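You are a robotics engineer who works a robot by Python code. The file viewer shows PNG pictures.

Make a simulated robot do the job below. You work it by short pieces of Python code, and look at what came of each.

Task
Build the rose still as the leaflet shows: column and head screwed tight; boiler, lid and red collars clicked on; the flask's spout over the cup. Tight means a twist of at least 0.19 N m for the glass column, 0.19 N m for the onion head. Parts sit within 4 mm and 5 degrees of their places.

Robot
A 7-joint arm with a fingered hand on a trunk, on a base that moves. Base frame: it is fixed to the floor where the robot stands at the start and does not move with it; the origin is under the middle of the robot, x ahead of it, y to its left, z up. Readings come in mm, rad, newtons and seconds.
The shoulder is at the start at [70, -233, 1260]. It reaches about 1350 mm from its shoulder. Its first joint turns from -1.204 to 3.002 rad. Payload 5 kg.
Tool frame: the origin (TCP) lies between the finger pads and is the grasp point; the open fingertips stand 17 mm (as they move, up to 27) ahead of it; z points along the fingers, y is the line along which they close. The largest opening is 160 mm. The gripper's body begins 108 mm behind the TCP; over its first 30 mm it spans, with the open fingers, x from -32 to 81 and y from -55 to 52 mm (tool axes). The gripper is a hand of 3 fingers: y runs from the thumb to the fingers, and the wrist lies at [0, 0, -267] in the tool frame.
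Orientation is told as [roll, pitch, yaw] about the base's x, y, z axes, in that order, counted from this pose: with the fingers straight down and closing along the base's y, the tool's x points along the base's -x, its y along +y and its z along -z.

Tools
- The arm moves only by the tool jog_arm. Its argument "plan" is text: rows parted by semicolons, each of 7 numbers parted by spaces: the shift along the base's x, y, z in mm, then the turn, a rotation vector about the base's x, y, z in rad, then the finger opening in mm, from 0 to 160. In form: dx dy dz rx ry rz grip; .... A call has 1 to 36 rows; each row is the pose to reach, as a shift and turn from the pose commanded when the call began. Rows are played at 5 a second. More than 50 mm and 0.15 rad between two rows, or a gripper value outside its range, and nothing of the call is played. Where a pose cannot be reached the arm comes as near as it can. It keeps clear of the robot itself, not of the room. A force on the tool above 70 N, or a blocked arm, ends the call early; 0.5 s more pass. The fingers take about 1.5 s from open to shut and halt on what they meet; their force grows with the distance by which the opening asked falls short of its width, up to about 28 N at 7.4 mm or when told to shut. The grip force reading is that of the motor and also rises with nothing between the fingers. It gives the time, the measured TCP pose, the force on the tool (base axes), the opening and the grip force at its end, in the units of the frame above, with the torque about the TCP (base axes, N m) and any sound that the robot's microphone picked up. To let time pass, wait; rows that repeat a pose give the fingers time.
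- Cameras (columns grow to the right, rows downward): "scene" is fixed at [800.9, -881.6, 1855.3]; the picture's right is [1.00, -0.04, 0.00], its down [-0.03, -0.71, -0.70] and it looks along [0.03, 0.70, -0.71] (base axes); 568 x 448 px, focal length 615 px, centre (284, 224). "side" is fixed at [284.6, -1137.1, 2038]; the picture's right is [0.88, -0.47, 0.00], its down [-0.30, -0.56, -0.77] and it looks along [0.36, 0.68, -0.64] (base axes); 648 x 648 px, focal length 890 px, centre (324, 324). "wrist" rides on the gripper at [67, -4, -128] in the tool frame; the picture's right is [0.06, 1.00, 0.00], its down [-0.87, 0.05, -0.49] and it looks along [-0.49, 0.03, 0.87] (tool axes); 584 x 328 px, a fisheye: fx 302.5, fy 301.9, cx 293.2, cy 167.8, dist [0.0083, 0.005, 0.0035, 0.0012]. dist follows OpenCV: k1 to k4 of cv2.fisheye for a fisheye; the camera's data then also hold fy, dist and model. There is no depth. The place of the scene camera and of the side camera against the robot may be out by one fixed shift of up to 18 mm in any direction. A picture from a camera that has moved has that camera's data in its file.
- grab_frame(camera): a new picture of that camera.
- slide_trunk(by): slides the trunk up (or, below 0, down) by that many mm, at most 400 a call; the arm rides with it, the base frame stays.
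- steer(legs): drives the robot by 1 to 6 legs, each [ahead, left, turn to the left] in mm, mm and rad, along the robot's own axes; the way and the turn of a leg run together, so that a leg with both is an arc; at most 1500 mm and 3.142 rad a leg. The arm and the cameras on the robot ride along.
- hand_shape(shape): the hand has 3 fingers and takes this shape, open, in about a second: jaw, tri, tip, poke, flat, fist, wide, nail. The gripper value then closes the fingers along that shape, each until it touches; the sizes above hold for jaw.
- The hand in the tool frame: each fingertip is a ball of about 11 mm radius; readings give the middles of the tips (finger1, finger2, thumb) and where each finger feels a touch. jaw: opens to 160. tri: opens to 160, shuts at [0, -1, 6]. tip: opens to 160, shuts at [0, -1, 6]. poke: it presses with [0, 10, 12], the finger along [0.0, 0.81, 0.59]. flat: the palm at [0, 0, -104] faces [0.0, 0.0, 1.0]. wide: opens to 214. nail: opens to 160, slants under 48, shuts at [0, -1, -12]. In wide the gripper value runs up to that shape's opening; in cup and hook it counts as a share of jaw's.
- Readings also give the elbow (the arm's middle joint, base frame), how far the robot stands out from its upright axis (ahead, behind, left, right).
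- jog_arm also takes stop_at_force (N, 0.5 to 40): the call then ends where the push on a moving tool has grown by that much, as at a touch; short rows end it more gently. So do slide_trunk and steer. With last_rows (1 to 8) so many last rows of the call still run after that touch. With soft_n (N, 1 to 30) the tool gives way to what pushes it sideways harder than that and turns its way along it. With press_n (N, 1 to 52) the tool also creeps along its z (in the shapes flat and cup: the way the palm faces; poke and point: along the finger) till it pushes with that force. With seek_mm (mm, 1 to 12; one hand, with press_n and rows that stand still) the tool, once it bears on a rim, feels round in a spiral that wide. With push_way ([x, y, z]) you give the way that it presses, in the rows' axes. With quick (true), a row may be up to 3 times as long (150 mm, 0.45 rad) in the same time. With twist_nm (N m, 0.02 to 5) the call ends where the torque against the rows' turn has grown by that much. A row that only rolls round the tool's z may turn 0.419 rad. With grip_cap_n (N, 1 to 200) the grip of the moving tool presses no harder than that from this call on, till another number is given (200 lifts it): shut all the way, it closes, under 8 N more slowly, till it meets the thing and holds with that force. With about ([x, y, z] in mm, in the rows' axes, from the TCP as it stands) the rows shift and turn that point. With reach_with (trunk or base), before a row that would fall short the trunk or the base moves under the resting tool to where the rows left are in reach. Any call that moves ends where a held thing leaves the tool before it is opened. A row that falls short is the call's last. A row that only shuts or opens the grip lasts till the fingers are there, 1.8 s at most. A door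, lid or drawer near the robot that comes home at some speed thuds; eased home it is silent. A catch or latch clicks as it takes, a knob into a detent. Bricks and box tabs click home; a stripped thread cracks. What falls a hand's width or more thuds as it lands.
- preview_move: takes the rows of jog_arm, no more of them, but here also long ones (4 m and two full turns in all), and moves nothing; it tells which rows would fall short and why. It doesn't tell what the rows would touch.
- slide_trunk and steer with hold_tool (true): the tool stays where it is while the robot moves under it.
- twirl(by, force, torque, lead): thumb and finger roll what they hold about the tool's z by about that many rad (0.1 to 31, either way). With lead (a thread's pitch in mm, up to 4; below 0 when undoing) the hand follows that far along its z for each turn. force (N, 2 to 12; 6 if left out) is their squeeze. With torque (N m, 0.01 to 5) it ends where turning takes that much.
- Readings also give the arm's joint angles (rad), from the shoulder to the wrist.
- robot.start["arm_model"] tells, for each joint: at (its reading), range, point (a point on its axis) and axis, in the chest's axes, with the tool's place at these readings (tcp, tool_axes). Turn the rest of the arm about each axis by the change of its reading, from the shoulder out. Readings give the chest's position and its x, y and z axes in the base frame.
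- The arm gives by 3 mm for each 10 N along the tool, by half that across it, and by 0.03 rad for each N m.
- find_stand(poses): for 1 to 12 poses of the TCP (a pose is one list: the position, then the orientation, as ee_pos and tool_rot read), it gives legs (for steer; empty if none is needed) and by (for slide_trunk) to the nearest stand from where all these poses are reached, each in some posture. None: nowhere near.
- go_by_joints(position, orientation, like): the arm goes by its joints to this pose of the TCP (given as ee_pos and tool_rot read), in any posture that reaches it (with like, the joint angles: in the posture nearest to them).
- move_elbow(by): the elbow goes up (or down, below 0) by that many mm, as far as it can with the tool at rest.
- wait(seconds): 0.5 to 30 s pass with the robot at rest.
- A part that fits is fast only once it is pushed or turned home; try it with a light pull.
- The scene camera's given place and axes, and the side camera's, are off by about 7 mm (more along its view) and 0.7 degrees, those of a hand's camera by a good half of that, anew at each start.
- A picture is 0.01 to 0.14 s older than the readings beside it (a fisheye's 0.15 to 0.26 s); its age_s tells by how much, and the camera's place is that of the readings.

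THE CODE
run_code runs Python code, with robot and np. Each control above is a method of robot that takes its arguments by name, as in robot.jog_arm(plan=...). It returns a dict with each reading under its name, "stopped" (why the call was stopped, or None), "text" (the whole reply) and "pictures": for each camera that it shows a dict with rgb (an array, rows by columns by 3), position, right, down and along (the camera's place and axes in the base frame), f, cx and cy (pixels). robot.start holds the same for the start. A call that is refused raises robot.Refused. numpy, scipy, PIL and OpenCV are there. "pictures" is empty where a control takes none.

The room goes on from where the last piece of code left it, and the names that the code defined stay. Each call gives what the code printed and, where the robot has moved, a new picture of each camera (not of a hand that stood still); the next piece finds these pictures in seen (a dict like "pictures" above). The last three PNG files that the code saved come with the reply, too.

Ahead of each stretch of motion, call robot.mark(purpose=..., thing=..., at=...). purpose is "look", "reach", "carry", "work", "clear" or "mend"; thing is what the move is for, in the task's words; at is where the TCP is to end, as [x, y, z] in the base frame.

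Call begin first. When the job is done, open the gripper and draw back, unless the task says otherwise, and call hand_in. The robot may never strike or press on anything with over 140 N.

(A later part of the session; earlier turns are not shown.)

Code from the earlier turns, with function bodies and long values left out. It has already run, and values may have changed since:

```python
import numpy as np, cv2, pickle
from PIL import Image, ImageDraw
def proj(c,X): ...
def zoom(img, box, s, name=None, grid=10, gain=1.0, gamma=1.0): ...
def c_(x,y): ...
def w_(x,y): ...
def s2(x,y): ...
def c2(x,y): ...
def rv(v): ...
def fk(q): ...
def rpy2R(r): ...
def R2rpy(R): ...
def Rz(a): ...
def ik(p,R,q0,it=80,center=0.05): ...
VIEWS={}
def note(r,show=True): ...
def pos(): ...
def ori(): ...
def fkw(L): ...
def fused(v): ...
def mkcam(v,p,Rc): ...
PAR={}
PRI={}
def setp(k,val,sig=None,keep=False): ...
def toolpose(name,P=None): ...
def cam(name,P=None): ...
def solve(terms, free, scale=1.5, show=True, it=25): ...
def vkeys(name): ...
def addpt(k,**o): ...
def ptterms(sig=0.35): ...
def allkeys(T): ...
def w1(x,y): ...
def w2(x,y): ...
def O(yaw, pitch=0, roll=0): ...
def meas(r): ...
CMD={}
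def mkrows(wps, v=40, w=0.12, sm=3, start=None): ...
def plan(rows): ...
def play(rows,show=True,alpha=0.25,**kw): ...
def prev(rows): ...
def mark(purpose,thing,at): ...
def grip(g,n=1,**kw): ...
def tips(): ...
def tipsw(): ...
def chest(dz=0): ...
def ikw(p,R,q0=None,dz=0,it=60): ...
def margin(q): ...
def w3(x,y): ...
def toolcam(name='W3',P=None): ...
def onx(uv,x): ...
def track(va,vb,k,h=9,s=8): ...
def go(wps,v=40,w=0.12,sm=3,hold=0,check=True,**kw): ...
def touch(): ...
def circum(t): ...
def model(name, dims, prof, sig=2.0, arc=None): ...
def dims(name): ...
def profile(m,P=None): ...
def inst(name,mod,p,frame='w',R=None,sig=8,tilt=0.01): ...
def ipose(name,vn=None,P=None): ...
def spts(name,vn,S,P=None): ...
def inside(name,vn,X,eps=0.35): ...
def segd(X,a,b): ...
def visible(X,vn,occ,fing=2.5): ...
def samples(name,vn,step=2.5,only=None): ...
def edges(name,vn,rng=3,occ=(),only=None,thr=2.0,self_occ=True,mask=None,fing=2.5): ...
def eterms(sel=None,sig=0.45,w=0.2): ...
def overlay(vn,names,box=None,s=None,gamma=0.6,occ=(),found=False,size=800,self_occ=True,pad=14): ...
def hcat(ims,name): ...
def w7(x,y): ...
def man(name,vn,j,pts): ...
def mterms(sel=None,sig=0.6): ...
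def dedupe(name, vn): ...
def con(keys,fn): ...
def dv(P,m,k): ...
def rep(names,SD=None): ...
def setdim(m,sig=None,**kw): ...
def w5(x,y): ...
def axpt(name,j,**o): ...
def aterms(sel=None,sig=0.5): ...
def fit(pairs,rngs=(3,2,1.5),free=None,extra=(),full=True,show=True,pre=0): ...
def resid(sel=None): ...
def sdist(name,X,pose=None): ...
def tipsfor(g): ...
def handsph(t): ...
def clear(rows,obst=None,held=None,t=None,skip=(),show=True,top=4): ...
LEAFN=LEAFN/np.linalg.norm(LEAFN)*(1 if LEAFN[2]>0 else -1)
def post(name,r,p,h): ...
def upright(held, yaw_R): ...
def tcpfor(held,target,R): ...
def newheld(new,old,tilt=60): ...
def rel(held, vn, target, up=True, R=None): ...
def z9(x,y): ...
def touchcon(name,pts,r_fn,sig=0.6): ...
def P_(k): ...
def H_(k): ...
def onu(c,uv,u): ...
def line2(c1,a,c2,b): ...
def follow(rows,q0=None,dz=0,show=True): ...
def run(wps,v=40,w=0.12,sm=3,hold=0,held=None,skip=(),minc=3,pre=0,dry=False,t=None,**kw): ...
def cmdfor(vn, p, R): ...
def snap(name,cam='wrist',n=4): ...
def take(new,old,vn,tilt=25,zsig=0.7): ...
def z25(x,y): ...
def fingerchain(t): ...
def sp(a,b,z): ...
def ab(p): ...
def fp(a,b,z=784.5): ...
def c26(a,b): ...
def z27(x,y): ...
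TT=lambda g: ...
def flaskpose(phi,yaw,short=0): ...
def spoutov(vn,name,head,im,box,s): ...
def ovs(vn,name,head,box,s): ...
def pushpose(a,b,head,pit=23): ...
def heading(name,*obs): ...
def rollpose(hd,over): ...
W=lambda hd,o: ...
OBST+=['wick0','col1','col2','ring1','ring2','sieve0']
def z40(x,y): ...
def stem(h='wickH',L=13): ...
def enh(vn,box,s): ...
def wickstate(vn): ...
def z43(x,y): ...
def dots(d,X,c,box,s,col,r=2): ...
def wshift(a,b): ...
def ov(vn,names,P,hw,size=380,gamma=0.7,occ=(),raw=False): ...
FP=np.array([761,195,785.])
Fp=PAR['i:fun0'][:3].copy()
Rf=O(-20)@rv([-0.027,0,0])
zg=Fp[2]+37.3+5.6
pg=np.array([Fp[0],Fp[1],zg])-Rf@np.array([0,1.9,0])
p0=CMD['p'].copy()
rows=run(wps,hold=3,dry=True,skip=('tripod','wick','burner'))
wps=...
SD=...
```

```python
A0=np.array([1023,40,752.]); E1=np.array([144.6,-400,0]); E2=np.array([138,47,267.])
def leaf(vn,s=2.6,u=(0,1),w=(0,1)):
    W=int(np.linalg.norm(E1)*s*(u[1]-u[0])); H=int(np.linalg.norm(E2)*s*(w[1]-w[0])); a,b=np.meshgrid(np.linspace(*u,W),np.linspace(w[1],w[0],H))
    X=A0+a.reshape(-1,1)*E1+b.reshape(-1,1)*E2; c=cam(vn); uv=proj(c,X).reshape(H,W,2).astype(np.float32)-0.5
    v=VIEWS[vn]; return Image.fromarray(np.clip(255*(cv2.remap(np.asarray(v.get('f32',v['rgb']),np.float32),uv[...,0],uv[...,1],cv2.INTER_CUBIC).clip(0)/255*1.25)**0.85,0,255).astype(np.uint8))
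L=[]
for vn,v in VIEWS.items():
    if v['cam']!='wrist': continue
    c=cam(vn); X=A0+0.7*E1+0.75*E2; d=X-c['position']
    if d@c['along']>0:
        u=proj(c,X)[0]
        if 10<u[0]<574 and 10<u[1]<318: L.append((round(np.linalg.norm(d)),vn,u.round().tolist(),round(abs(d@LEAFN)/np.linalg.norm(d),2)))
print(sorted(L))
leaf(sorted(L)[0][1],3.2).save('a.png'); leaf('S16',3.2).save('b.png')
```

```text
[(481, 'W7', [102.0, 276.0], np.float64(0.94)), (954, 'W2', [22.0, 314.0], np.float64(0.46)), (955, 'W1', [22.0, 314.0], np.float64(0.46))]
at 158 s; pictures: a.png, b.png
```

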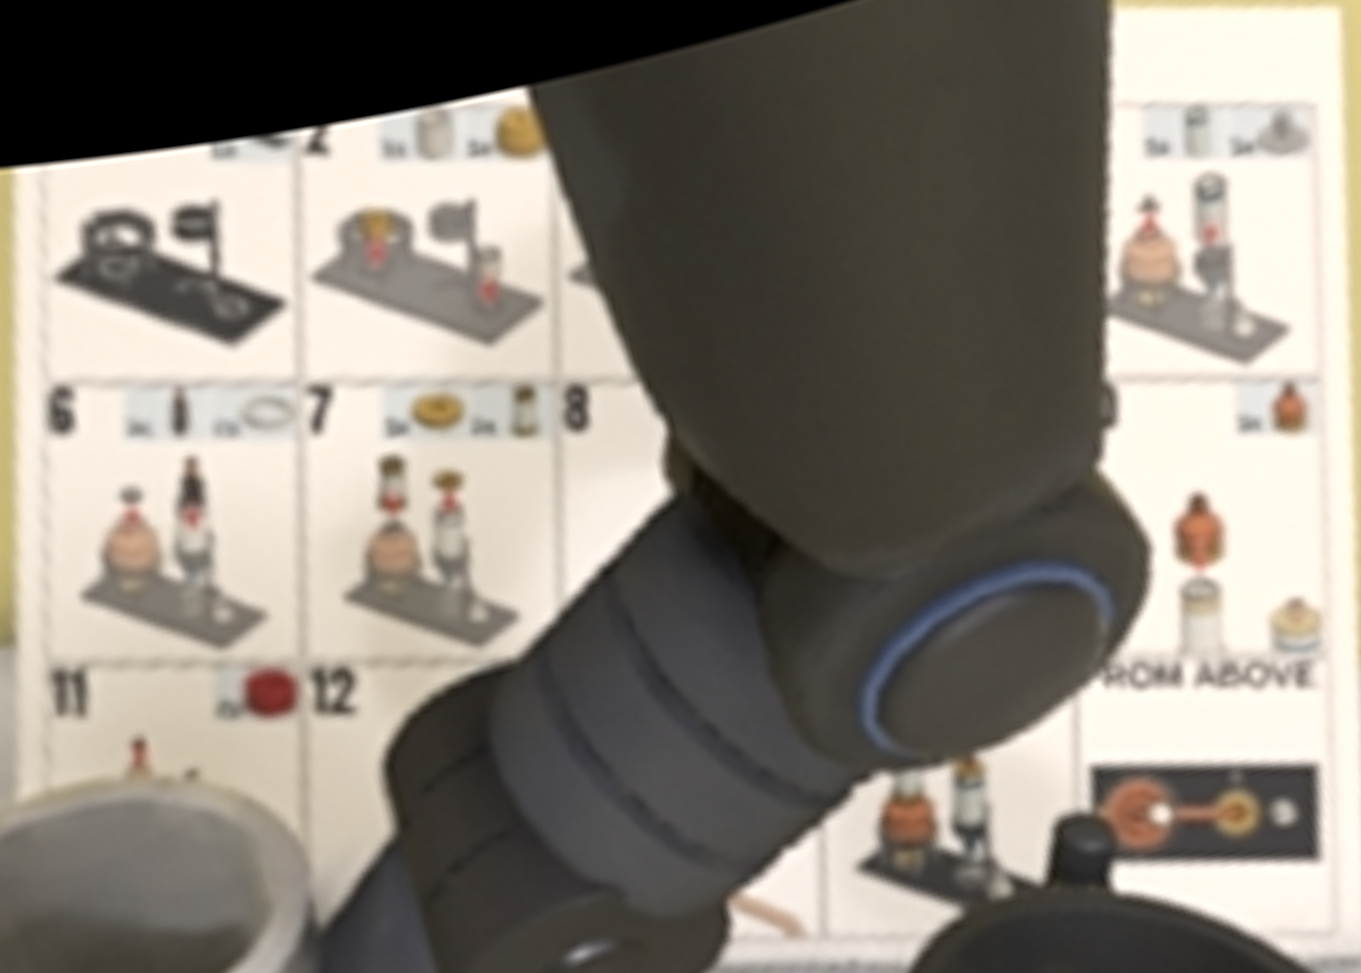

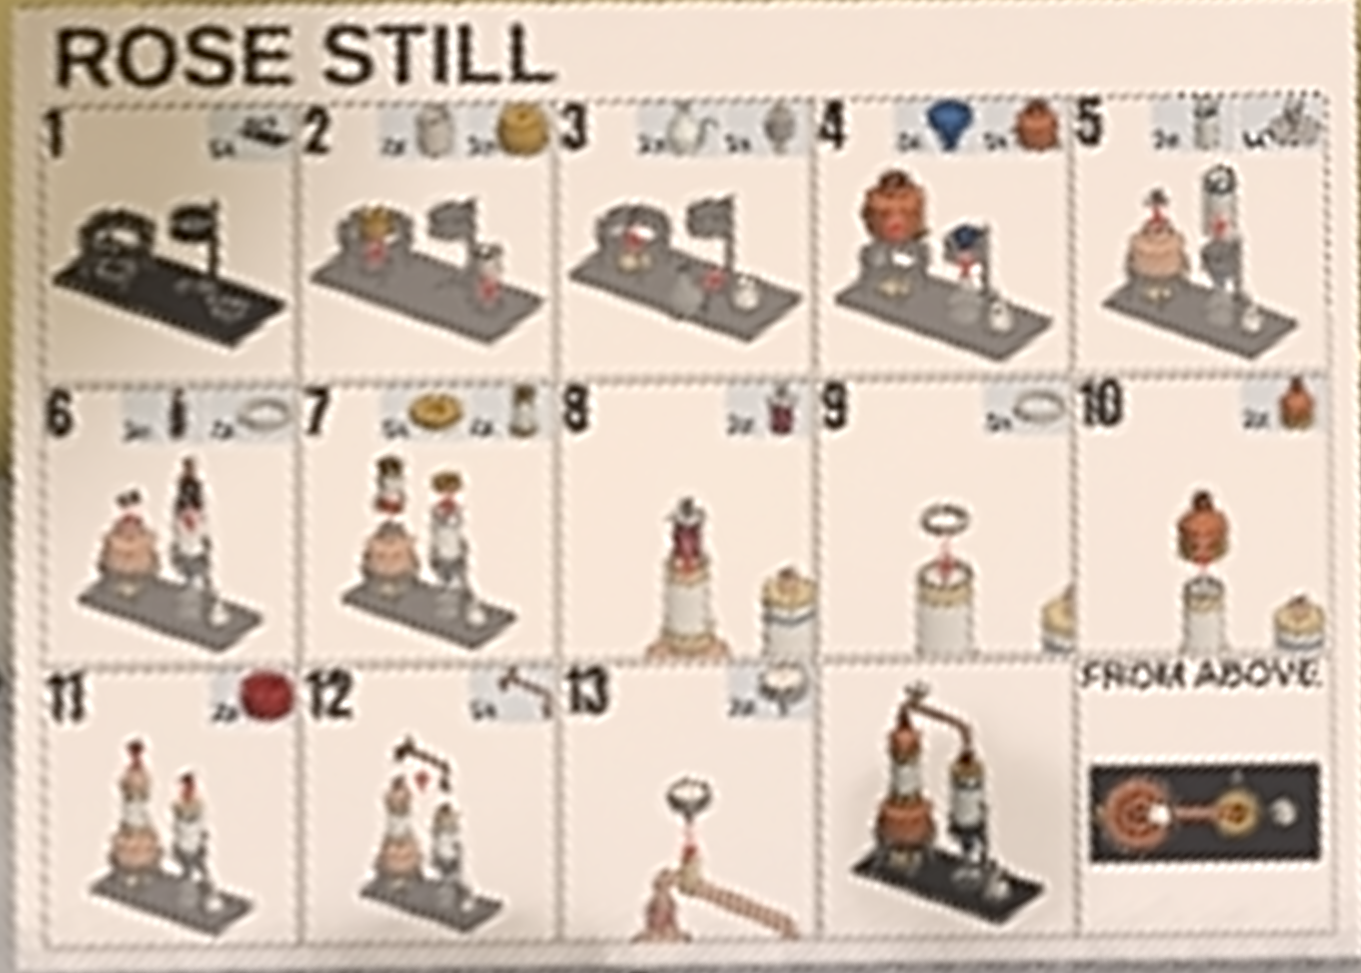

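```python
Fp=PAR['i:fun0'][:3].copy()
pg=np.array([Fp[0],Fp[1],Fp[2]+37.2+5.6])-Rf@np.array([0,1.9,0])
pc,Rc=cmdfor('W57',pg,Rf)
mark('reach','blue funnel',pg)
r=run([(pc+[0,0,8],Rc,50,20),(pc,Rc,46,10)],hold=0,skip=('fun0',),minc=3)
r=grip(20,3,grip_cap_n=3.5); print(r['fingertips'],touch())
snap('W58',n=12)
model('funnel',dict(L=12,rs=5.3,rf=9.8,hf=3.4,rc=8.0,h1=15.1,r=19.7,H=23.5,ri=17.7),'[(0,-L),(rs,-L),(rs,0),(rf,0),(rf,hf),(rc,hf),(r,h1),(r,H),(ri,H),(ri,h1+0.7),(3.3,2),(0,2)]',sig=0.3)
inst('fun1','funnel',Fp+[0,0,17.5]); take('funH','fun1','W58')
SD=fit([('funH','W58',dict(thr=1.2,only=[6,7,8],fing=0))],rngs=(3,2,1.5),full=False,free=['i:funH']); rep(['funH'],SD); print(ipose('funH','W58'))
hcat([ov('W58',['funH'],FP,34,700,raw=True),ov('W58',['funH'],FP,34,700)],'a.png')
```

```text
clear: [('o_column', (11.0, 'f1a', 3)), ('o_lid', (11.8, 'f2c', 4)), ('floor', (25.5, 'thc', 4)), ('o_jar', (28.5, 'tha', 0))]
joint margin (0.31, 5, 2) err 0.0 q [ 1.4  0.6 -1.9  1.9 -1.2 -0.4  2.1] shelf (164, 0)
t 159.4 pos [758.5, 193.7, 804.0] rot [0.029, 0.002, -0.345] F [0.0, -0.1, -0.3] T [0.03, 0.04, 0.01] w 44.5 gf 0.0  
    joints allow a turn about the tool's z of: [0.873, -5.236]
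    meas-cmd [-0.5 -0.  -1.3] [6. 3. 8.] q [1.401, 0.541, -2.005, 1.962, -1.107, -0.342, 2.07] elbow uvz [ 746. -475. 1347.]
t 160.6 pos [758.4, 193.7, 804.2] rot [0.031, 0.004, -0.346] F [-0.3, -0.7, 0.2] T [0.0, 0.01, -0.02] w 30.6 gf 3.7  
    mean force: [0.17, 0.13, 0.14] | touch: [[11.3, 18.9, 6.2], [-10.5, 17.7, 5.4], [2.3, -18.1, 5.1]] | joints allow a turn about the tool's z of: [0.873, -5.236]
    meas-cmd [-0.6 -0.  -1.1] [8. 5. 7.] q [1.401, 0.541, -2.005, 1.962, -1.107, -0.342, 2.07] elbow uvz [ 748. -478. 1347.]
[[14.8, 26.7, 5.8], [-15.6, 26.5, 6.7], [-0.1, -26.8, 5.0]] ['touch: [[11.3, 18.9, 6.2], [-10.5, 17.7, 5.4], [2.3, -18.1, 5.1]]']
rms 0.96 n 176 it 3
funH [-0.   1.6 24.4 -6.5  1.7] [ 0.3  0.2  0.3 11.3  9.2] {'L': 12.0, 'rs': 5.3, 'rf': 9.8, 'hf': 3.4, 'rc': 8.0, 'h1': 15.1, 'r': 19.7, 'H': 23.5, 'ri': 17.7}
(array([759.7, 196.4, 779.3]), array([[ 1., -0.,  0.],
       [-0.,  1.,  0.],
       [-0., -0.,  1.]]))
at 161 s; pictures: scene, wrist, side, a.png
```

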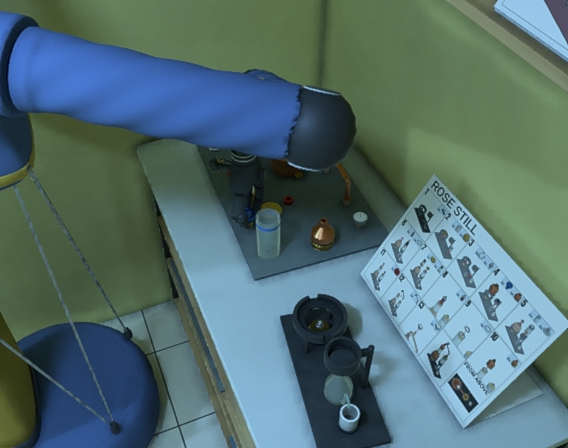

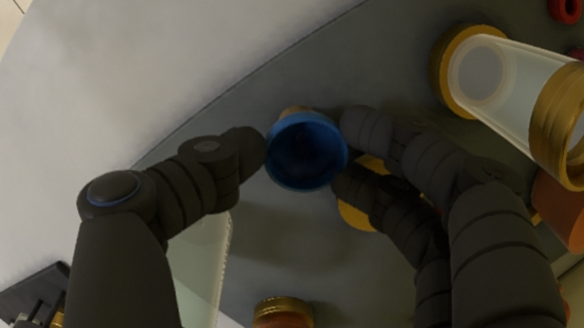

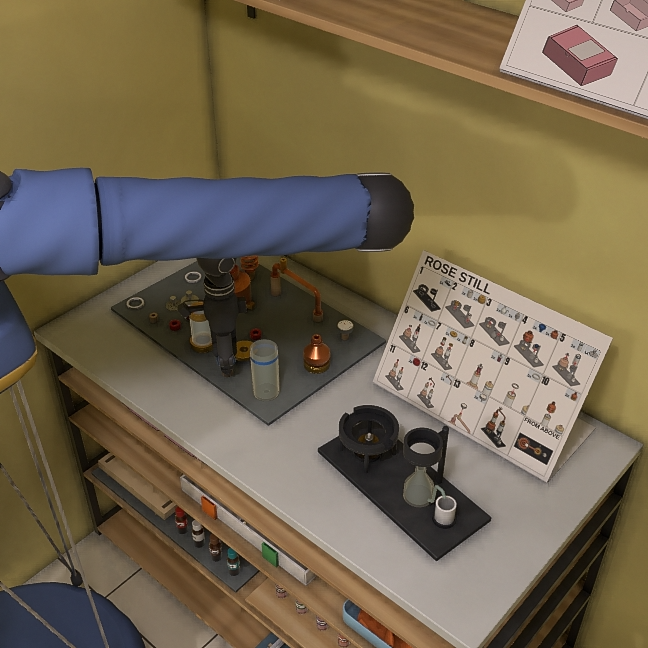

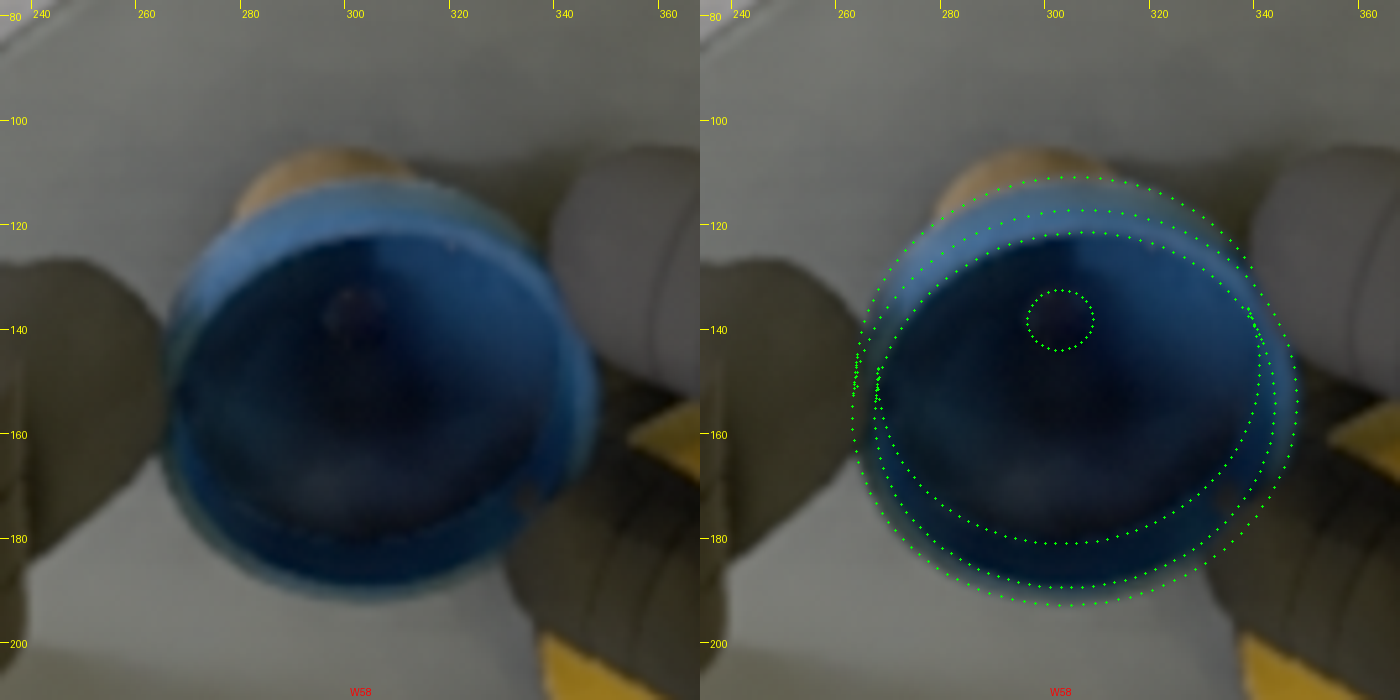

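```python
post('funholder',12,[Fp[0],Fp[1],761],17.5); OBST.remove('fun0'); OBST.append('funholder')
FL=PAR['i:flask'].copy(); print('flask',FL,dims('flask'),profile('flask').round(1).tolist()); print('holder',PAR['i:holder'],profile('holder').round(1).tolist())
Rs=upright('funH',O(0)@rv([-0.027,0,0]))
NK=np.array([FL[0],FL[1],841.])
pt=tcpfor('funH',[NK[0],NK[1],901.5],Rs); print(pt)
p0=CMD['p'].copy(); mark('carry','blue funnel',pt)
wps=[(p0+[0,0,20],None,None,10),(p0+[-4,-4,75],None,None,30),(np.array([735,130,945.]),None,None),(np.array([880,-190,965.]),Rs,None),(pt+[0,0,38],Rs,None),(pt+[0,0,16],Rs,None,12)]
r=run(wps,hold=3,held='funH',skip=('funholder',),minc=5)
snap('W59',n=16); snap('S17','side',12); print(r['fingertips'])
Image.fromarray(VIEWS['W59']['rgb']).crop((200,40,400,220)).resize((1200,1080),Image.BICUBIC).save('a.png')
```

```text
flask [ 936.2 -278.4  763.9   -0.     0. ] {'rb': 27.3, 'r': 27.2, 'h1': 28.4, 'rn': 9.5, 'h2': 61.8, 'h': 77.4, 'ri': 7.0} [[0.0, 0.0], [27.3, 0.0], [27.2, 28.4], [9.5, 61.8], [9.5, 77.4], [7.0, 77.4], [7.0, 61.8], [0.0, 61.8]]
holder [ 936.5 -278.1  907.4    0.    -0. ] [[23.2, -27.9], [33.7, -27.9], [33.7, 0.0], [28.5, 0.0], [28.5, -26.9], [23.2, -26.9], [23.2, -27.9]]
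[ 936.3 -280.9  925.8]
clear: [('floor*', (5.9, 'held', 0)), ('o_lid', (12.5, 'f2c', 0)), ('o_column', (14.4, 'f1a', 0)), ('holder', (17.5, 'thc', 24))]
joint margin (0.2, 5, 17) err 0.0 q [ 1.6  1.4 -1.9  1.9 -1.2 -0.1  0.8] shelf (141, 5)
t 166.3 pos [936.7, -280.2, 940.5] rot [0.036, 0.003, 0.005] F [-0.1, 0.7, -0.4] T [0.0, 0.01, -0.01] w 30.3 gf 3.3  
    mean force: [0.31, 0.15, -0.09] | touch: [[10.8, 18.5, 5.9], [-9.8, 18.9, 6.6], [2.4, -18.1, 4.8]] | joints allow a turn about the tool's z of: [2.094, -3.84]
    meas-cmd [ 0.4  0.7 -1.3] [-1. -2.  5.] q [1.703, 1.363, -2.042, 1.861, -1.213, -0.049, 0.829] elbow uvz [ 404. -759. 1450.]
[[14.8, 26.7, 5.8], [-15.6, 26.5, 6.7], [-0.1, -26.8, 5.0]]
at 166 s; pictures: scene, wrist, side, a.png
```

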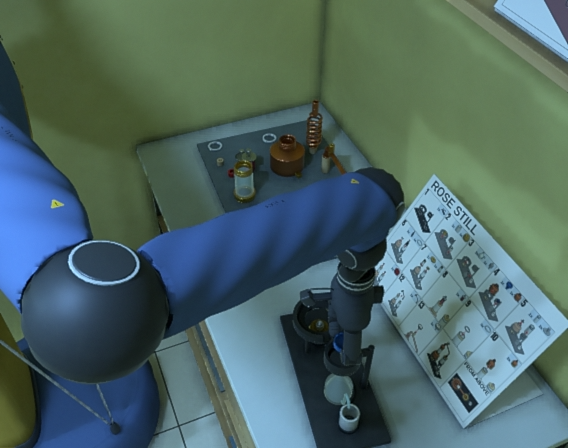

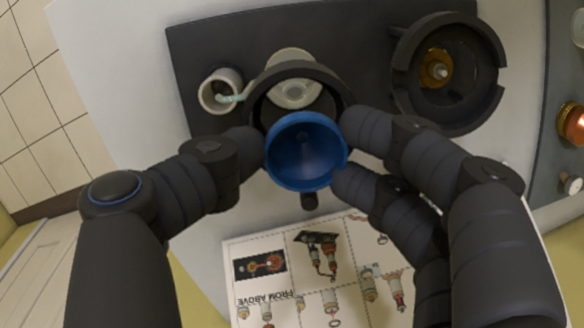

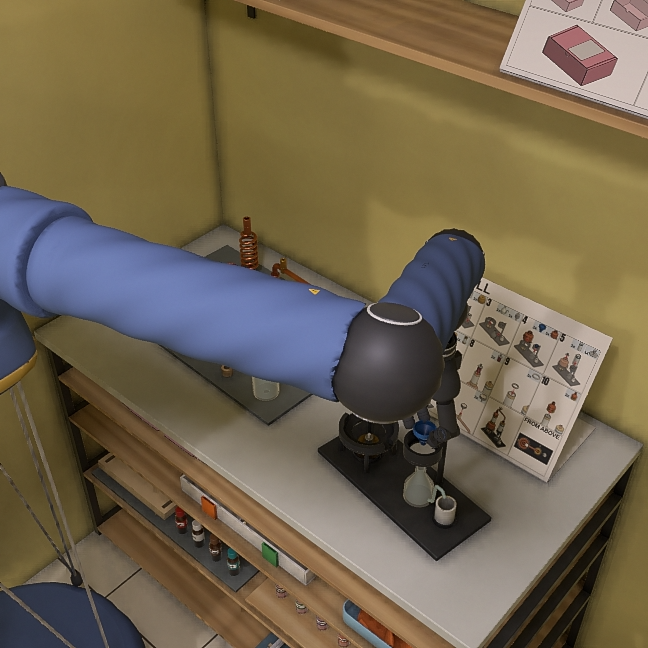

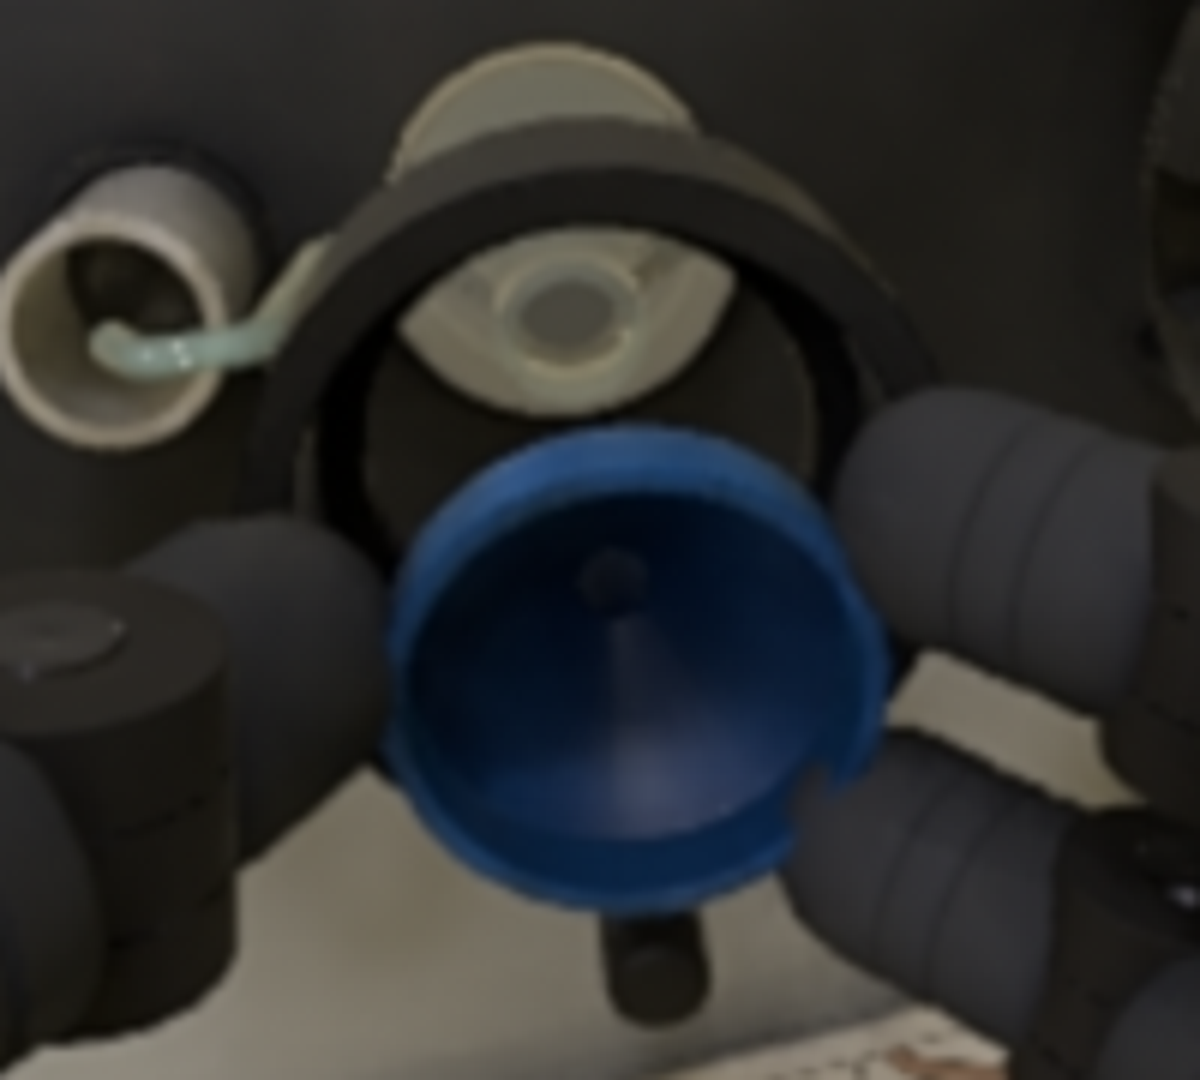

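```python
model('neck',dict(r=9.5,ri=7.0),'[(0,-6),(r,-6),(r,0),(ri,0),(ri,-5),(0,-5)]',sig=0.5); inst('neck','neck',[936.2,-278.4,841.3],sig=[1.5,1.5,0.5])
def funstate(vn,h,thr=1.2):
    fit([('tripod',vn,dict(thr=1.2,only=[2,3,5],occ=['holder',h])),('holder',vn,dict(thr=1.2,occ=[h])),('cup',vn,dict(occ=['holder'])),(h,vn,dict(thr=thr,only=[6,7,8,10],fing=1))],rngs=(3,2,1.5),full=False,free=['v:'+vn,'i:'+h],show=False)
    p,R=ipose(h,vn); tip=p-R[:,2]*12; com=p+R[:,2]*11
    print(vn,'in hand',PAR['i:'+h].round(1).tolist(),'axis',(R[:,2][:2]*1000).round().tolist(),'tip-neck',(tip-PAR['i:neck'][:3]).round(2).tolist(),'v',PAR['v:'+vn].round(1).tolist()); return tip,R
funstate('W59','funH')
SD=fit([('neck','W59',dict(only=[2,3],thr=1.0,occ=['holder','funH']))],rngs=(2,1.5,1.2),full=False,free=['i:neck','d:neck']); rep(['neck'],SD)
funstate('W59','funH'); resid(lambda a,b:b=='W59')
hcat([ov('W59',['neck','holder'],PAR['i:neck'][:3],22,600,occ=['holder','funH']),ov('W59',['funH'],ipose('funH','W59')[0]+[0,0,15],26,600),ov('S17',['funH'][:0],ipose('funH','W59')[0]+[0,0,5],40,600)],'a.png')
```

```text
W59 in hand [0.3, 1.4, 24.7, -9.9, 25.8] axis [23.0, 13.0] tip-neck [1.19, 0.71, 61.59] v [1.0, 0.4, -1.0, 0.3, 1.5, 0.1]
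rms 1.11 n 40 it 3
neck [ 936.7 -278.2  841.3   -0.     0. ] [0.2 0.2 0.5 0.  0. ] {'r': 9.1, 'ri': 6.7}
W59 in hand [0.3, 1.4, 24.7, -9.6, 26.0] axis [23.0, 12.0] tip-neck [0.7, 0.52, 61.58] v [1.0, 0.4, -1.0, 0.4, 1.4, 0.2]
tripod/W59 n234/265 0.43; holder/W59 n154/289 0.47; cup/W59 n107/144 0.43; funH/W59 n174/180 0.32; neck/W59 n40/51 0.50;
at 166 s; pictures: a.png
```

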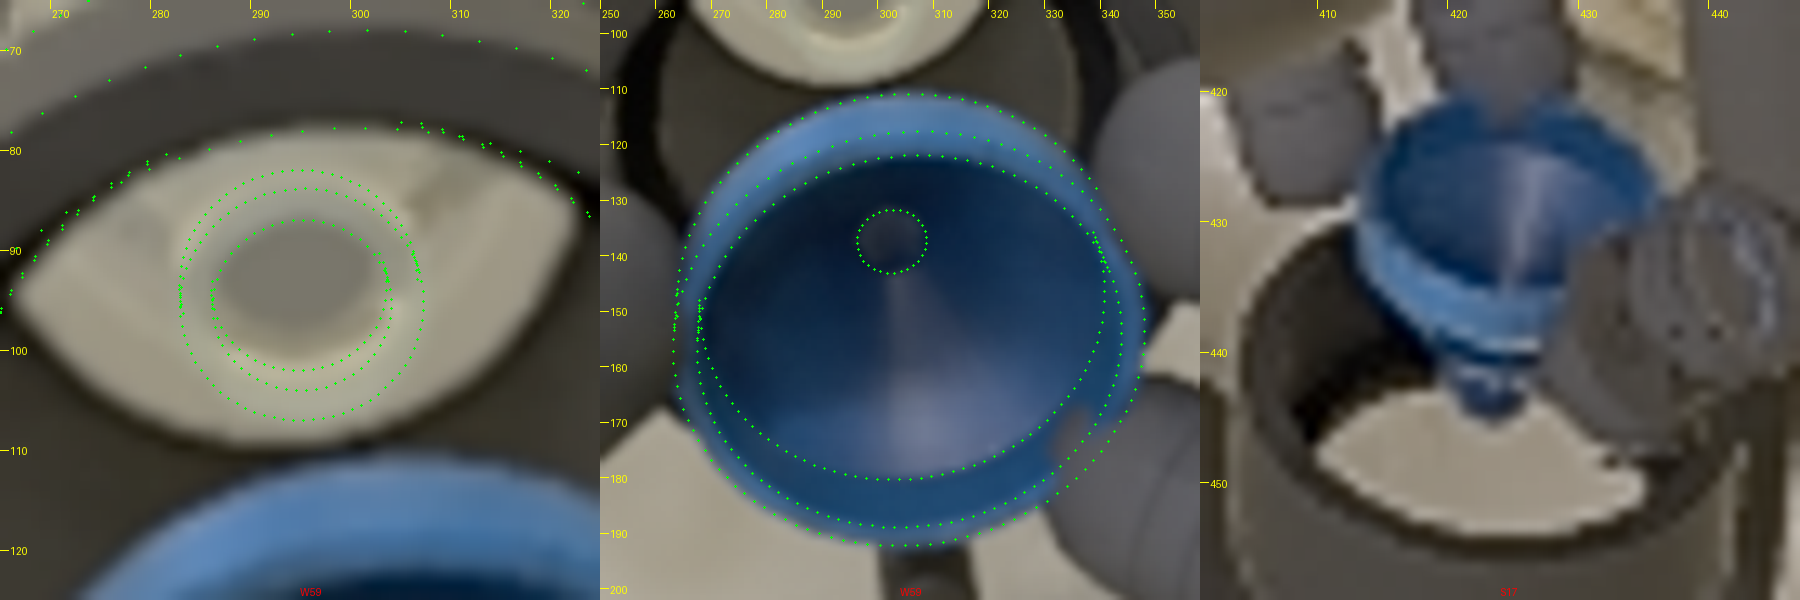

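```python
model('funnel',dict(L=12,rs=5.0,rf=9.8,hf=3.4,rc=8.0,h1=15.1,r=19.7,H=23.5,ri=17.7,rt=3.2,zt=2,h2=15.8),'[(0,-L),(rs,-L),(rs,0),(rf,0),(rf,hf),(rc,hf),(r,h1),(r,H),(ri,H),(ri,h2),(rt,zt),(0,zt)]',sig=dict(L=2,rs=1,rf=.3,hf=.3,rc=.3,h1=.4,r=.3,H=.01,ri=.3,rt=1,zt=3,h2=1))
inst('fun1','funnel',Fp+[0,0,17.5],sig=[1,1,.5])
PRI['i:funH'][1][3:]=40
for v in ('W57','W59'): VIEWS[v].pop('g',None)
SD=fit([('fun1','W57',dict(thr=0.6,only=[6,7,8,9,10])),('funH','W59',dict(thr=0.6,only=[6,7,8,9,10],fing=1)),('funH','S17',dict(thr=2,only=[1,2,3,6,7,8],occ=[],mask=lambda u:(u[:,0]<427)))] if False else [('fun1','W57',dict(thr=0.6,only=[6,7,8,9,10])),('funH','W59',dict(thr=0.6,only=[6,7,8,9,10],fing=1))],rngs=(2,1.5,1.2),full=False,free=['i:fun1','i:funH','d:funnel']); rep(['fun1','funH'],SD); print(SD['d:funnel'])
p,R=ipose('funH','W59'); print(R[:,2][:2]*1000)
inst('funT','funnel',p,R=R)
A=ov('S17',['funT'],p+[0,0,5],28,600)
def hi(vn,P,hw,size=600,names=()):
    c=cam(vn); u=proj(c,P)[0]; h=int(c['f']*hw/np.linalg.norm(P-c['position']))+1; x,y=u.astype(int); bx=(x-h,y-h,x+h,y+h); s=size/2/h; f=VIEWS[vn]['f32']; sub=f[max(0,y-h):y+h,max(0,x-h):x+h]; lo,hi_=np.percentile(sub,1,axis=(0,1)),np.percentile(sub,99.5,axis=(0,1))
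    im=zoom(np.clip((f-lo)/(hi_-lo),0,1)*255,bx,s,None,gamma=0.8,grid=5 if h<25 else 10); d=ImageDraw.Draw(im)
    for n in names:
        S=samples(n,vn,step=max(1.0,9/s)); X=spts(n,vn,S); X=X[visible(X,vn,[n],-2)]
        if len(X): dots(d,X,c,bx,s,(255,0,0),1)
    return im
hcat([hi('W57',Fp+[0,0,19],8,names=['fun1']),hi('W59',p+[0,0,2],8,names=['funH']),A],'a.png')
```

```text
rms 0.65 n 384 it 3
fun1 [760.8 195.6 778.4  -0.    0. ] [0.2 0.1 0.4 0.  0. ] {'L': 12.0, 'rs': 5.0, 'rf': 9.8, 'hf': 3.4, 'rc': 8.0, 'h1': 15.0, 'r': 19.7, 'H': 23.5, 'ri': 17.8, 'rt': 3.0, 'zt': 1.3, 'h2': 15.4}
funH [  0.2   1.4  25.  -10.1  28.5] [0.3 0.2 0.5 7.7 8.4] {'L': 12.0, 'rs': 5.0, 'rf': 9.8, 'hf': 3.4, 'rc': 8.0, 'h1': 15.0, 'r': 19.7, 'H': 23.5, 'ri': 17.8, 'rt': 3.0, 'zt': 1.3, 'h2': 15.4}
[2.  1.  0.3 0.3 0.3 0.3 0.1 0.  0.1 0.1 0.6 0.2]
[25.1 13.6]
at 166 s; pictures: a.png
```

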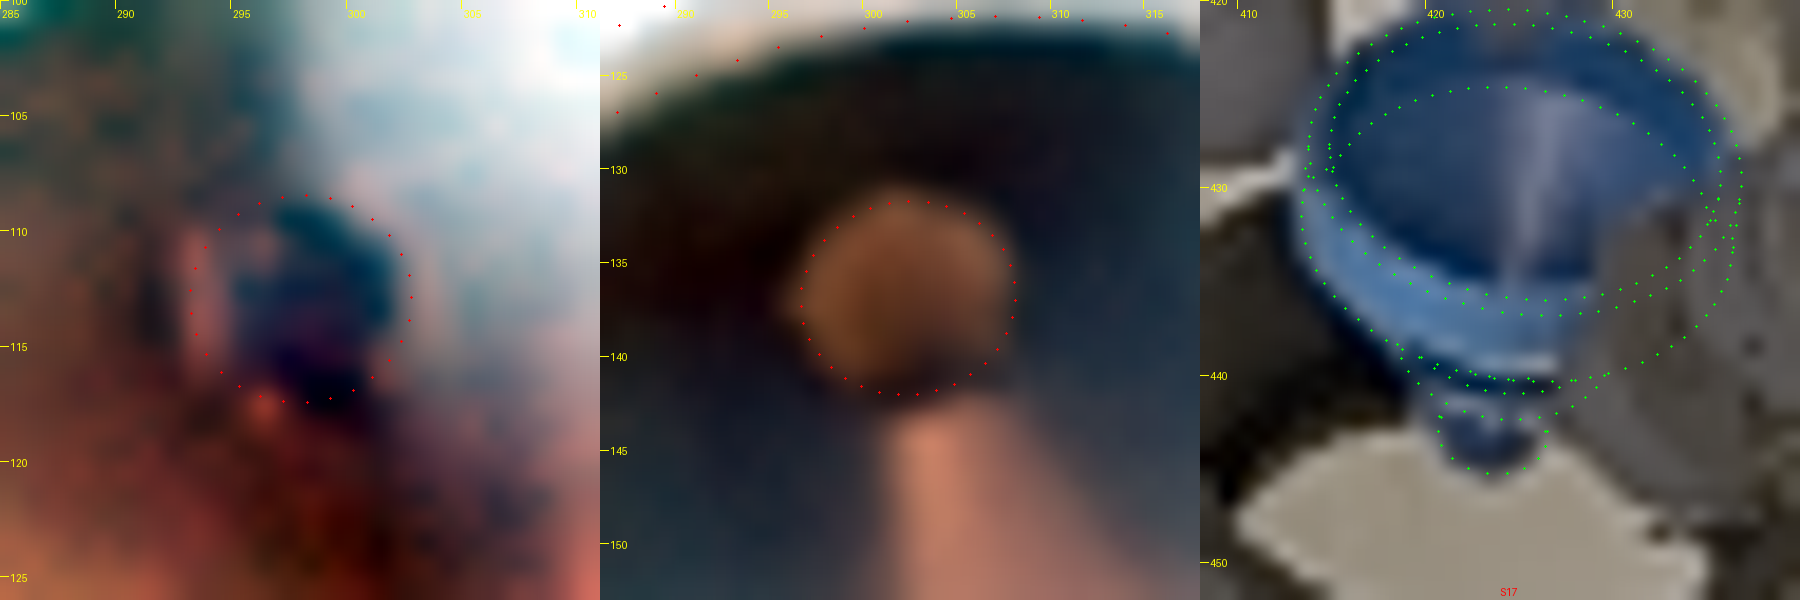

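```python
setdim('funnel',L=14,rs=4.6)
tp,tR=toolpose('W59'); R1=upright('funH',tR); NK=PAR['i:neck'][:3]*0.7+0.3*np.array([936.2,-278.4,841.3])
p1=tcpfor('funH',[NK[0],NK[1],901.4],R1); pc,Rc=cmdfor('W59',p1,R1); print(p1,(p1+tips()@R1.T).round(1).tolist())
mark('carry','blue funnel',p1)
rows=mkrows([(pc,Rc,None,8)],sm=2); rows+=[(pc,Rc,20)]+[(pc,Rc,32.0)]*4
r=play(rows); print(r['fingertips'])
snap('W60',n=16)
def funstate(vn,h):
    fit([('tripod',vn,dict(thr=1.2,only=[2,3,5],occ=['holder',h])),('holder',vn,dict(thr=1.2,occ=[h])),('cup',vn,dict(occ=['holder'])),('neck',vn,dict(only=[2,3],thr=1.0,occ=['holder',h])),(h,vn,dict(thr=0.6,only=[6,7,8,9,10],fing=1))],rngs=(3,2,1.5,1.2),full=False,free=['v:'+vn,'i:'+h],show=False)
    p,R=ipose(h,vn); tip=p-R[:,2]*14
    print(vn,'in hand',PAR['i:'+h].round(1).tolist(),'axis',(R[:,2][:2]*1000).round().tolist(),'tip-neck',(tip-NK).round(2).tolist(),'v',PAR['v:'+vn].round(1).tolist()); return tip,R
newheld('funH2','funH'); funstate('W60','funH2')
hcat([ov('W60',['neck','holder'],PAR['i:neck'][:3],22,600,occ=['holder','funH2']),ov('W60',['funH2'],ipose('funH2','W60')[0]+[0,0,15],26,600)],'a.png')
```

```text
[ 936.2 -280.8  926.3] [[921.4, -253.9, 921.5], [951.8, -254.0, 921.2], [936.6, -307.4, 920.0]]
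t 168.1 pos [934.2, -280.1, 929.2] rot [0.05, -0.017, 0.001] F [-0.3, -0.5, 0.0] T [-0.01, 0.0, 0.03] w 32.3 gf 0.0  
    mean force: [0.4, -0.17, -0.17] | touch: [[11.2, 18.6, 5.7], -, [3.2, -17.0, 5.7]] | joints allow a turn about the tool's z of: [2.094, -3.84]
    meas-cmd [-0.2  1.9  0.6] [-1.  3.  1.] q [1.681, 1.379, -2.044, 1.871, -1.166, -0.072, 0.819] elbow uvz [ 396. -760. 1444.]
[[14.4, 27.4, 7.4], [-14.9, 27.2, 7.7], [-0.1, -29.1, 4.7]]
W60 in hand [0.3, 1.2, 25.0, -14.8, 25.4] axis [-1.0, 2.0] tip-neck [-1.79, 0.88, 48.07] v [-0.2, 0.1, -0.4, 1.3, 1.6, 0.9]
at 168 s; pictures: scene, wrist, side, a.png
```

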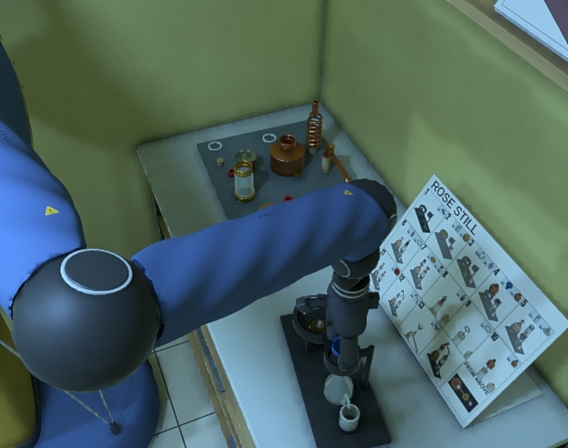

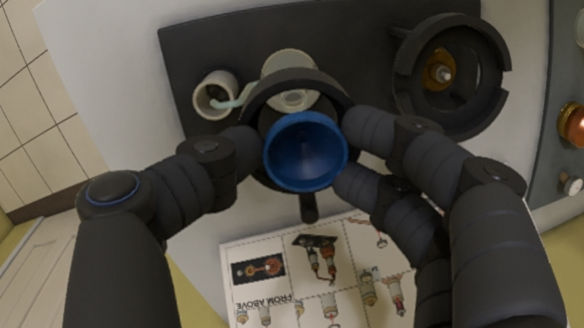

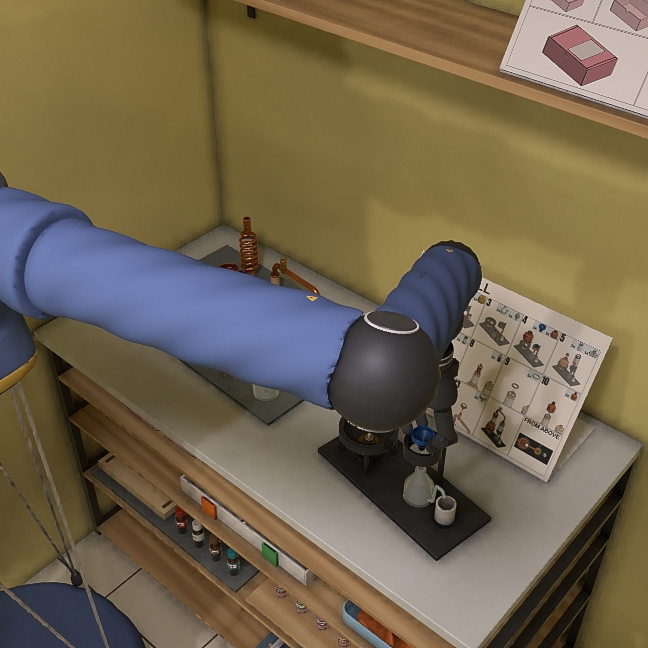

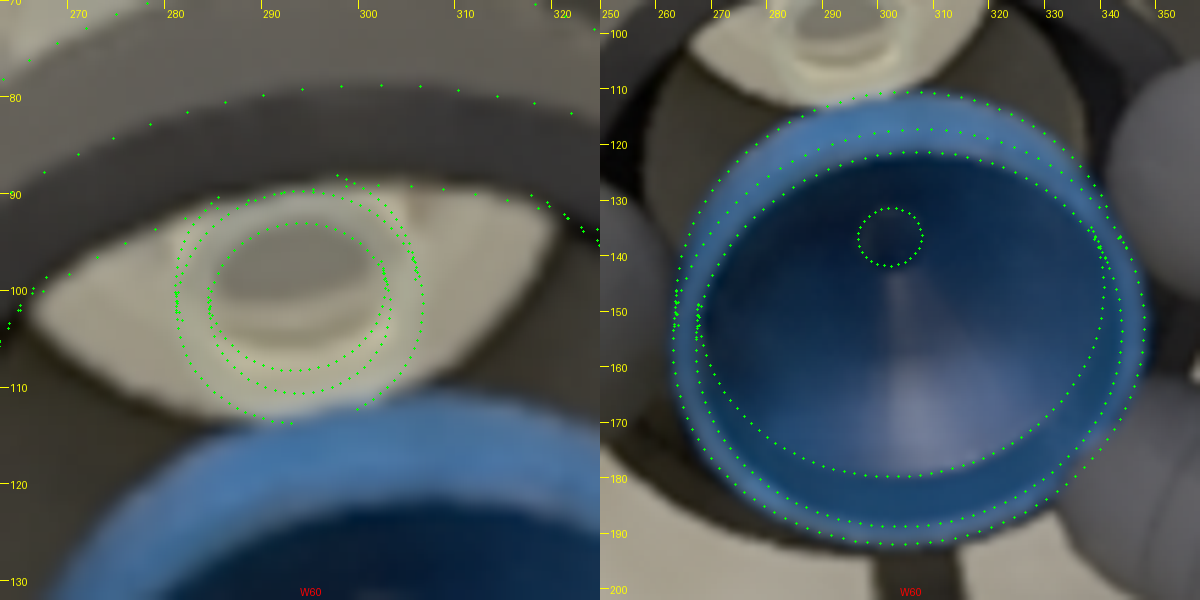

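```python
pc=CMD['p']+np.array([1.6,-0.8,-1.6]); r=play([(pc,CMD['R'],32.0)]*4); print(r['fingertips'])
snap('W61',n=16); newheld('funH3','funH2'); funstate('W61','funH3')
hcat([ov('W61',['neck','holder'],PAR['i:neck'][:3],22,600,occ=['holder','funH3']),ov('W61',['funH3'],ipose('funH3','W61')[0]+[0,0,15],26,600)],'a.png')
```

```text
t 169.4 pos [935.4, -282.5, 927.1] rot [0.05, -0.017, 0.001] F [0.4, 0.1, 0.8] T [-0.03, -0.02, -0.01] w 33.1 gf 0.0  
    mean force: [0.26, -0.08, 0.21] | touch: [[10.8, 18.7, 6.2], [-10.4, 19.6, 5.6], [1.5, -17.7, 5.0]] | joints allow a turn about the tool's z of: [2.094, -3.84]
    meas-cmd [-0.6  0.3  0.1] [-1.  3.  1.] q [1.677, 1.377, -2.044, 1.864, -1.164, -0.07, 0.813] elbow uvz [ 399. -759. 1446.]
[[15.3, 28.2, 5.7], [-14.9, 27.2, 7.7], [0.3, -28.3, 5.4]]
W61 in hand [1.0, 1.1, 24.6, -11.4, 63.7] axis [37.0, 11.0] tip-neck [-0.89, -0.59, 47.26] v [1.2, 1.0, -0.1, 1.2, 0.9, 2.0]
at 169 s; pictures: scene, wrist, side, a.png
```

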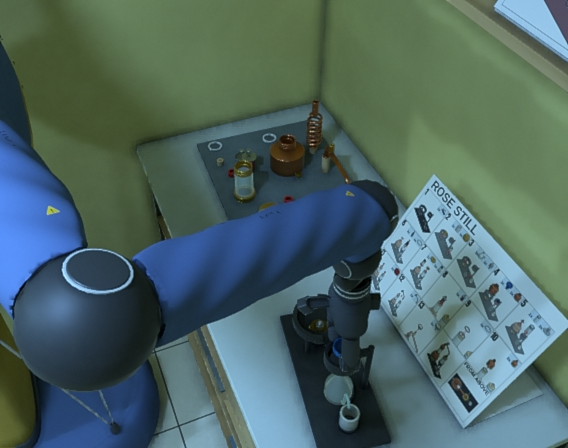

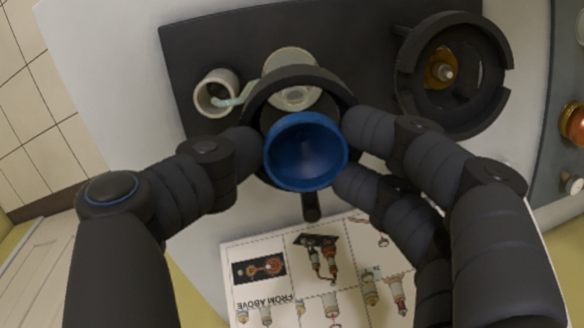

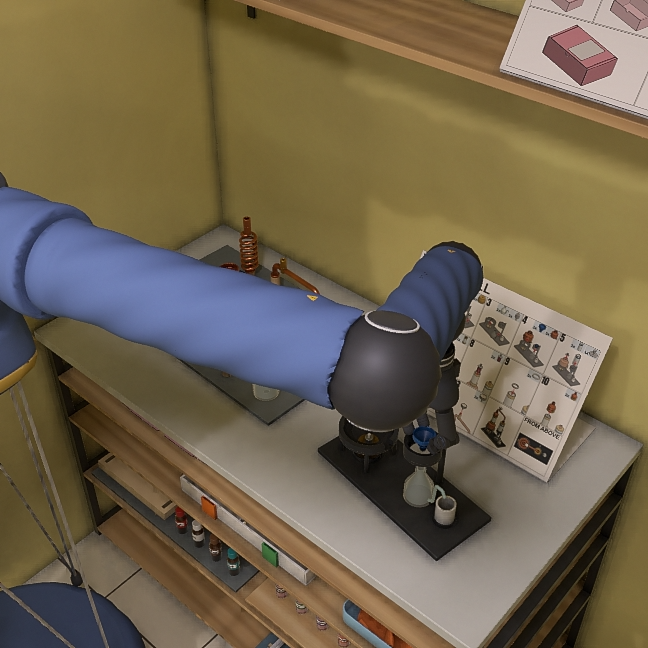

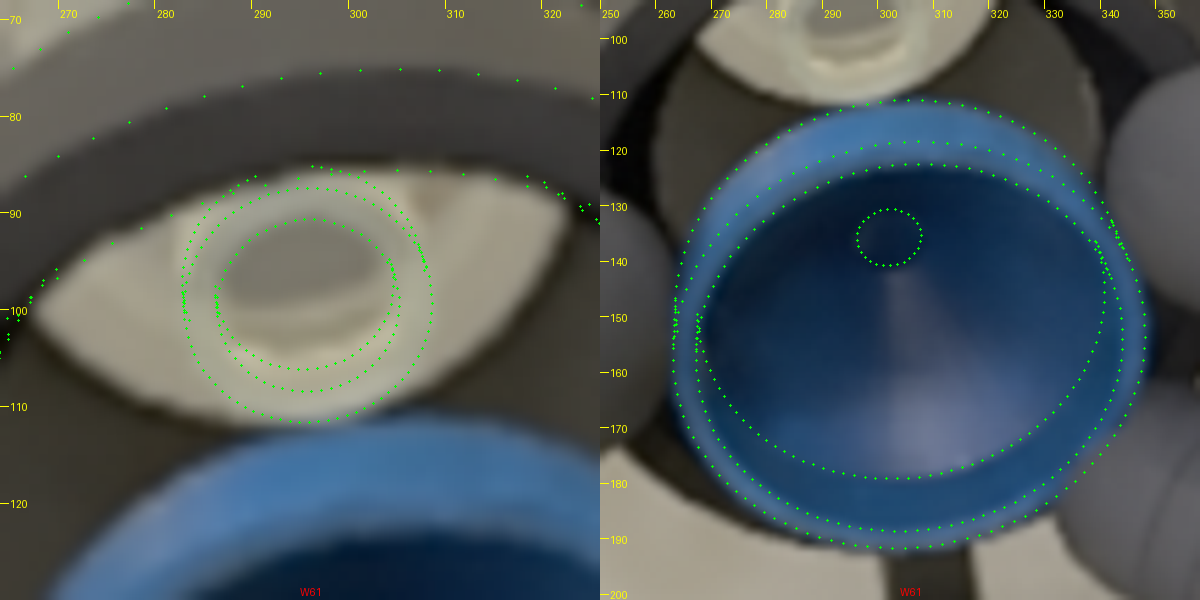

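```python
tp,tR=toolpose('W61'); R1=upright('funH3',tR)
p1=tcpfor('funH3',[NK[0]+0.4,NK[1]+0.1,901.8],R1); pc,Rc=cmdfor('W61',p1,R1); print(p1,(p1+tips()@R1.T).round(1).tolist())
r=play([(CMD['p'],CMD['R'],27.3),(pc,Rc,27.3),(pc,Rc,27.3)]+[(pc,Rc,30.8)]*4); print(r['fingertips'])
snap('W62',n=16); newheld('funH4','funH3'); funstate('W62','funH4')
hcat([ov('W62',['neck','holder'],PAR['i:neck'][:3],22,600,occ=['holder','funH4']),ov('W62',['funH4'],ipose('funH4','W62')[0]+[0,0,15],26,600)],'a.png')
```

```text
[ 936.7 -280.7  926.3] [[921.5, -252.3, 921.6], [951.8, -253.1, 921.1], [936.8, -308.7, 919.2]]
t 171.0 pos [935.7, -281.0, 926.7] rot [0.066, -0.056, 0.002] F [-0.4, -1.1, 0.2] T [-0.03, -0.01, 0.02] w 32.8 gf 2.5  
    mean force: [-0.05, -1.13, 0.28] | touch: [[10.7, 17.9, 5.7], [-10.2, 18.2, 6.0], [-0.5, -23.8, 11.2]] | joints allow a turn about the tool's z of: [2.094, -3.84]
    meas-cmd [-0.2  1.5  0.5] [4. 1. 3.] q [1.672, 1.403, -2.039, 1.888, -1.127, -0.099, 0.806] elbow uvz [ 386. -766. 1443.]
[[14.7, 27.7, 6.3], [-14.9, 26.7, 7.0], [0.3, -28.3, 5.4]]
W62 in hand [0.4, 0.7, 24.4, -13.6, 23.6] axis [-41.0, -17.0] tip-neck [1.37, 0.06, 46.97] v [0.6, 0.0, -0.1, 1.2, 1.0, 0.5]
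at 171 s; pictures: scene, wrist, side, a.png
```

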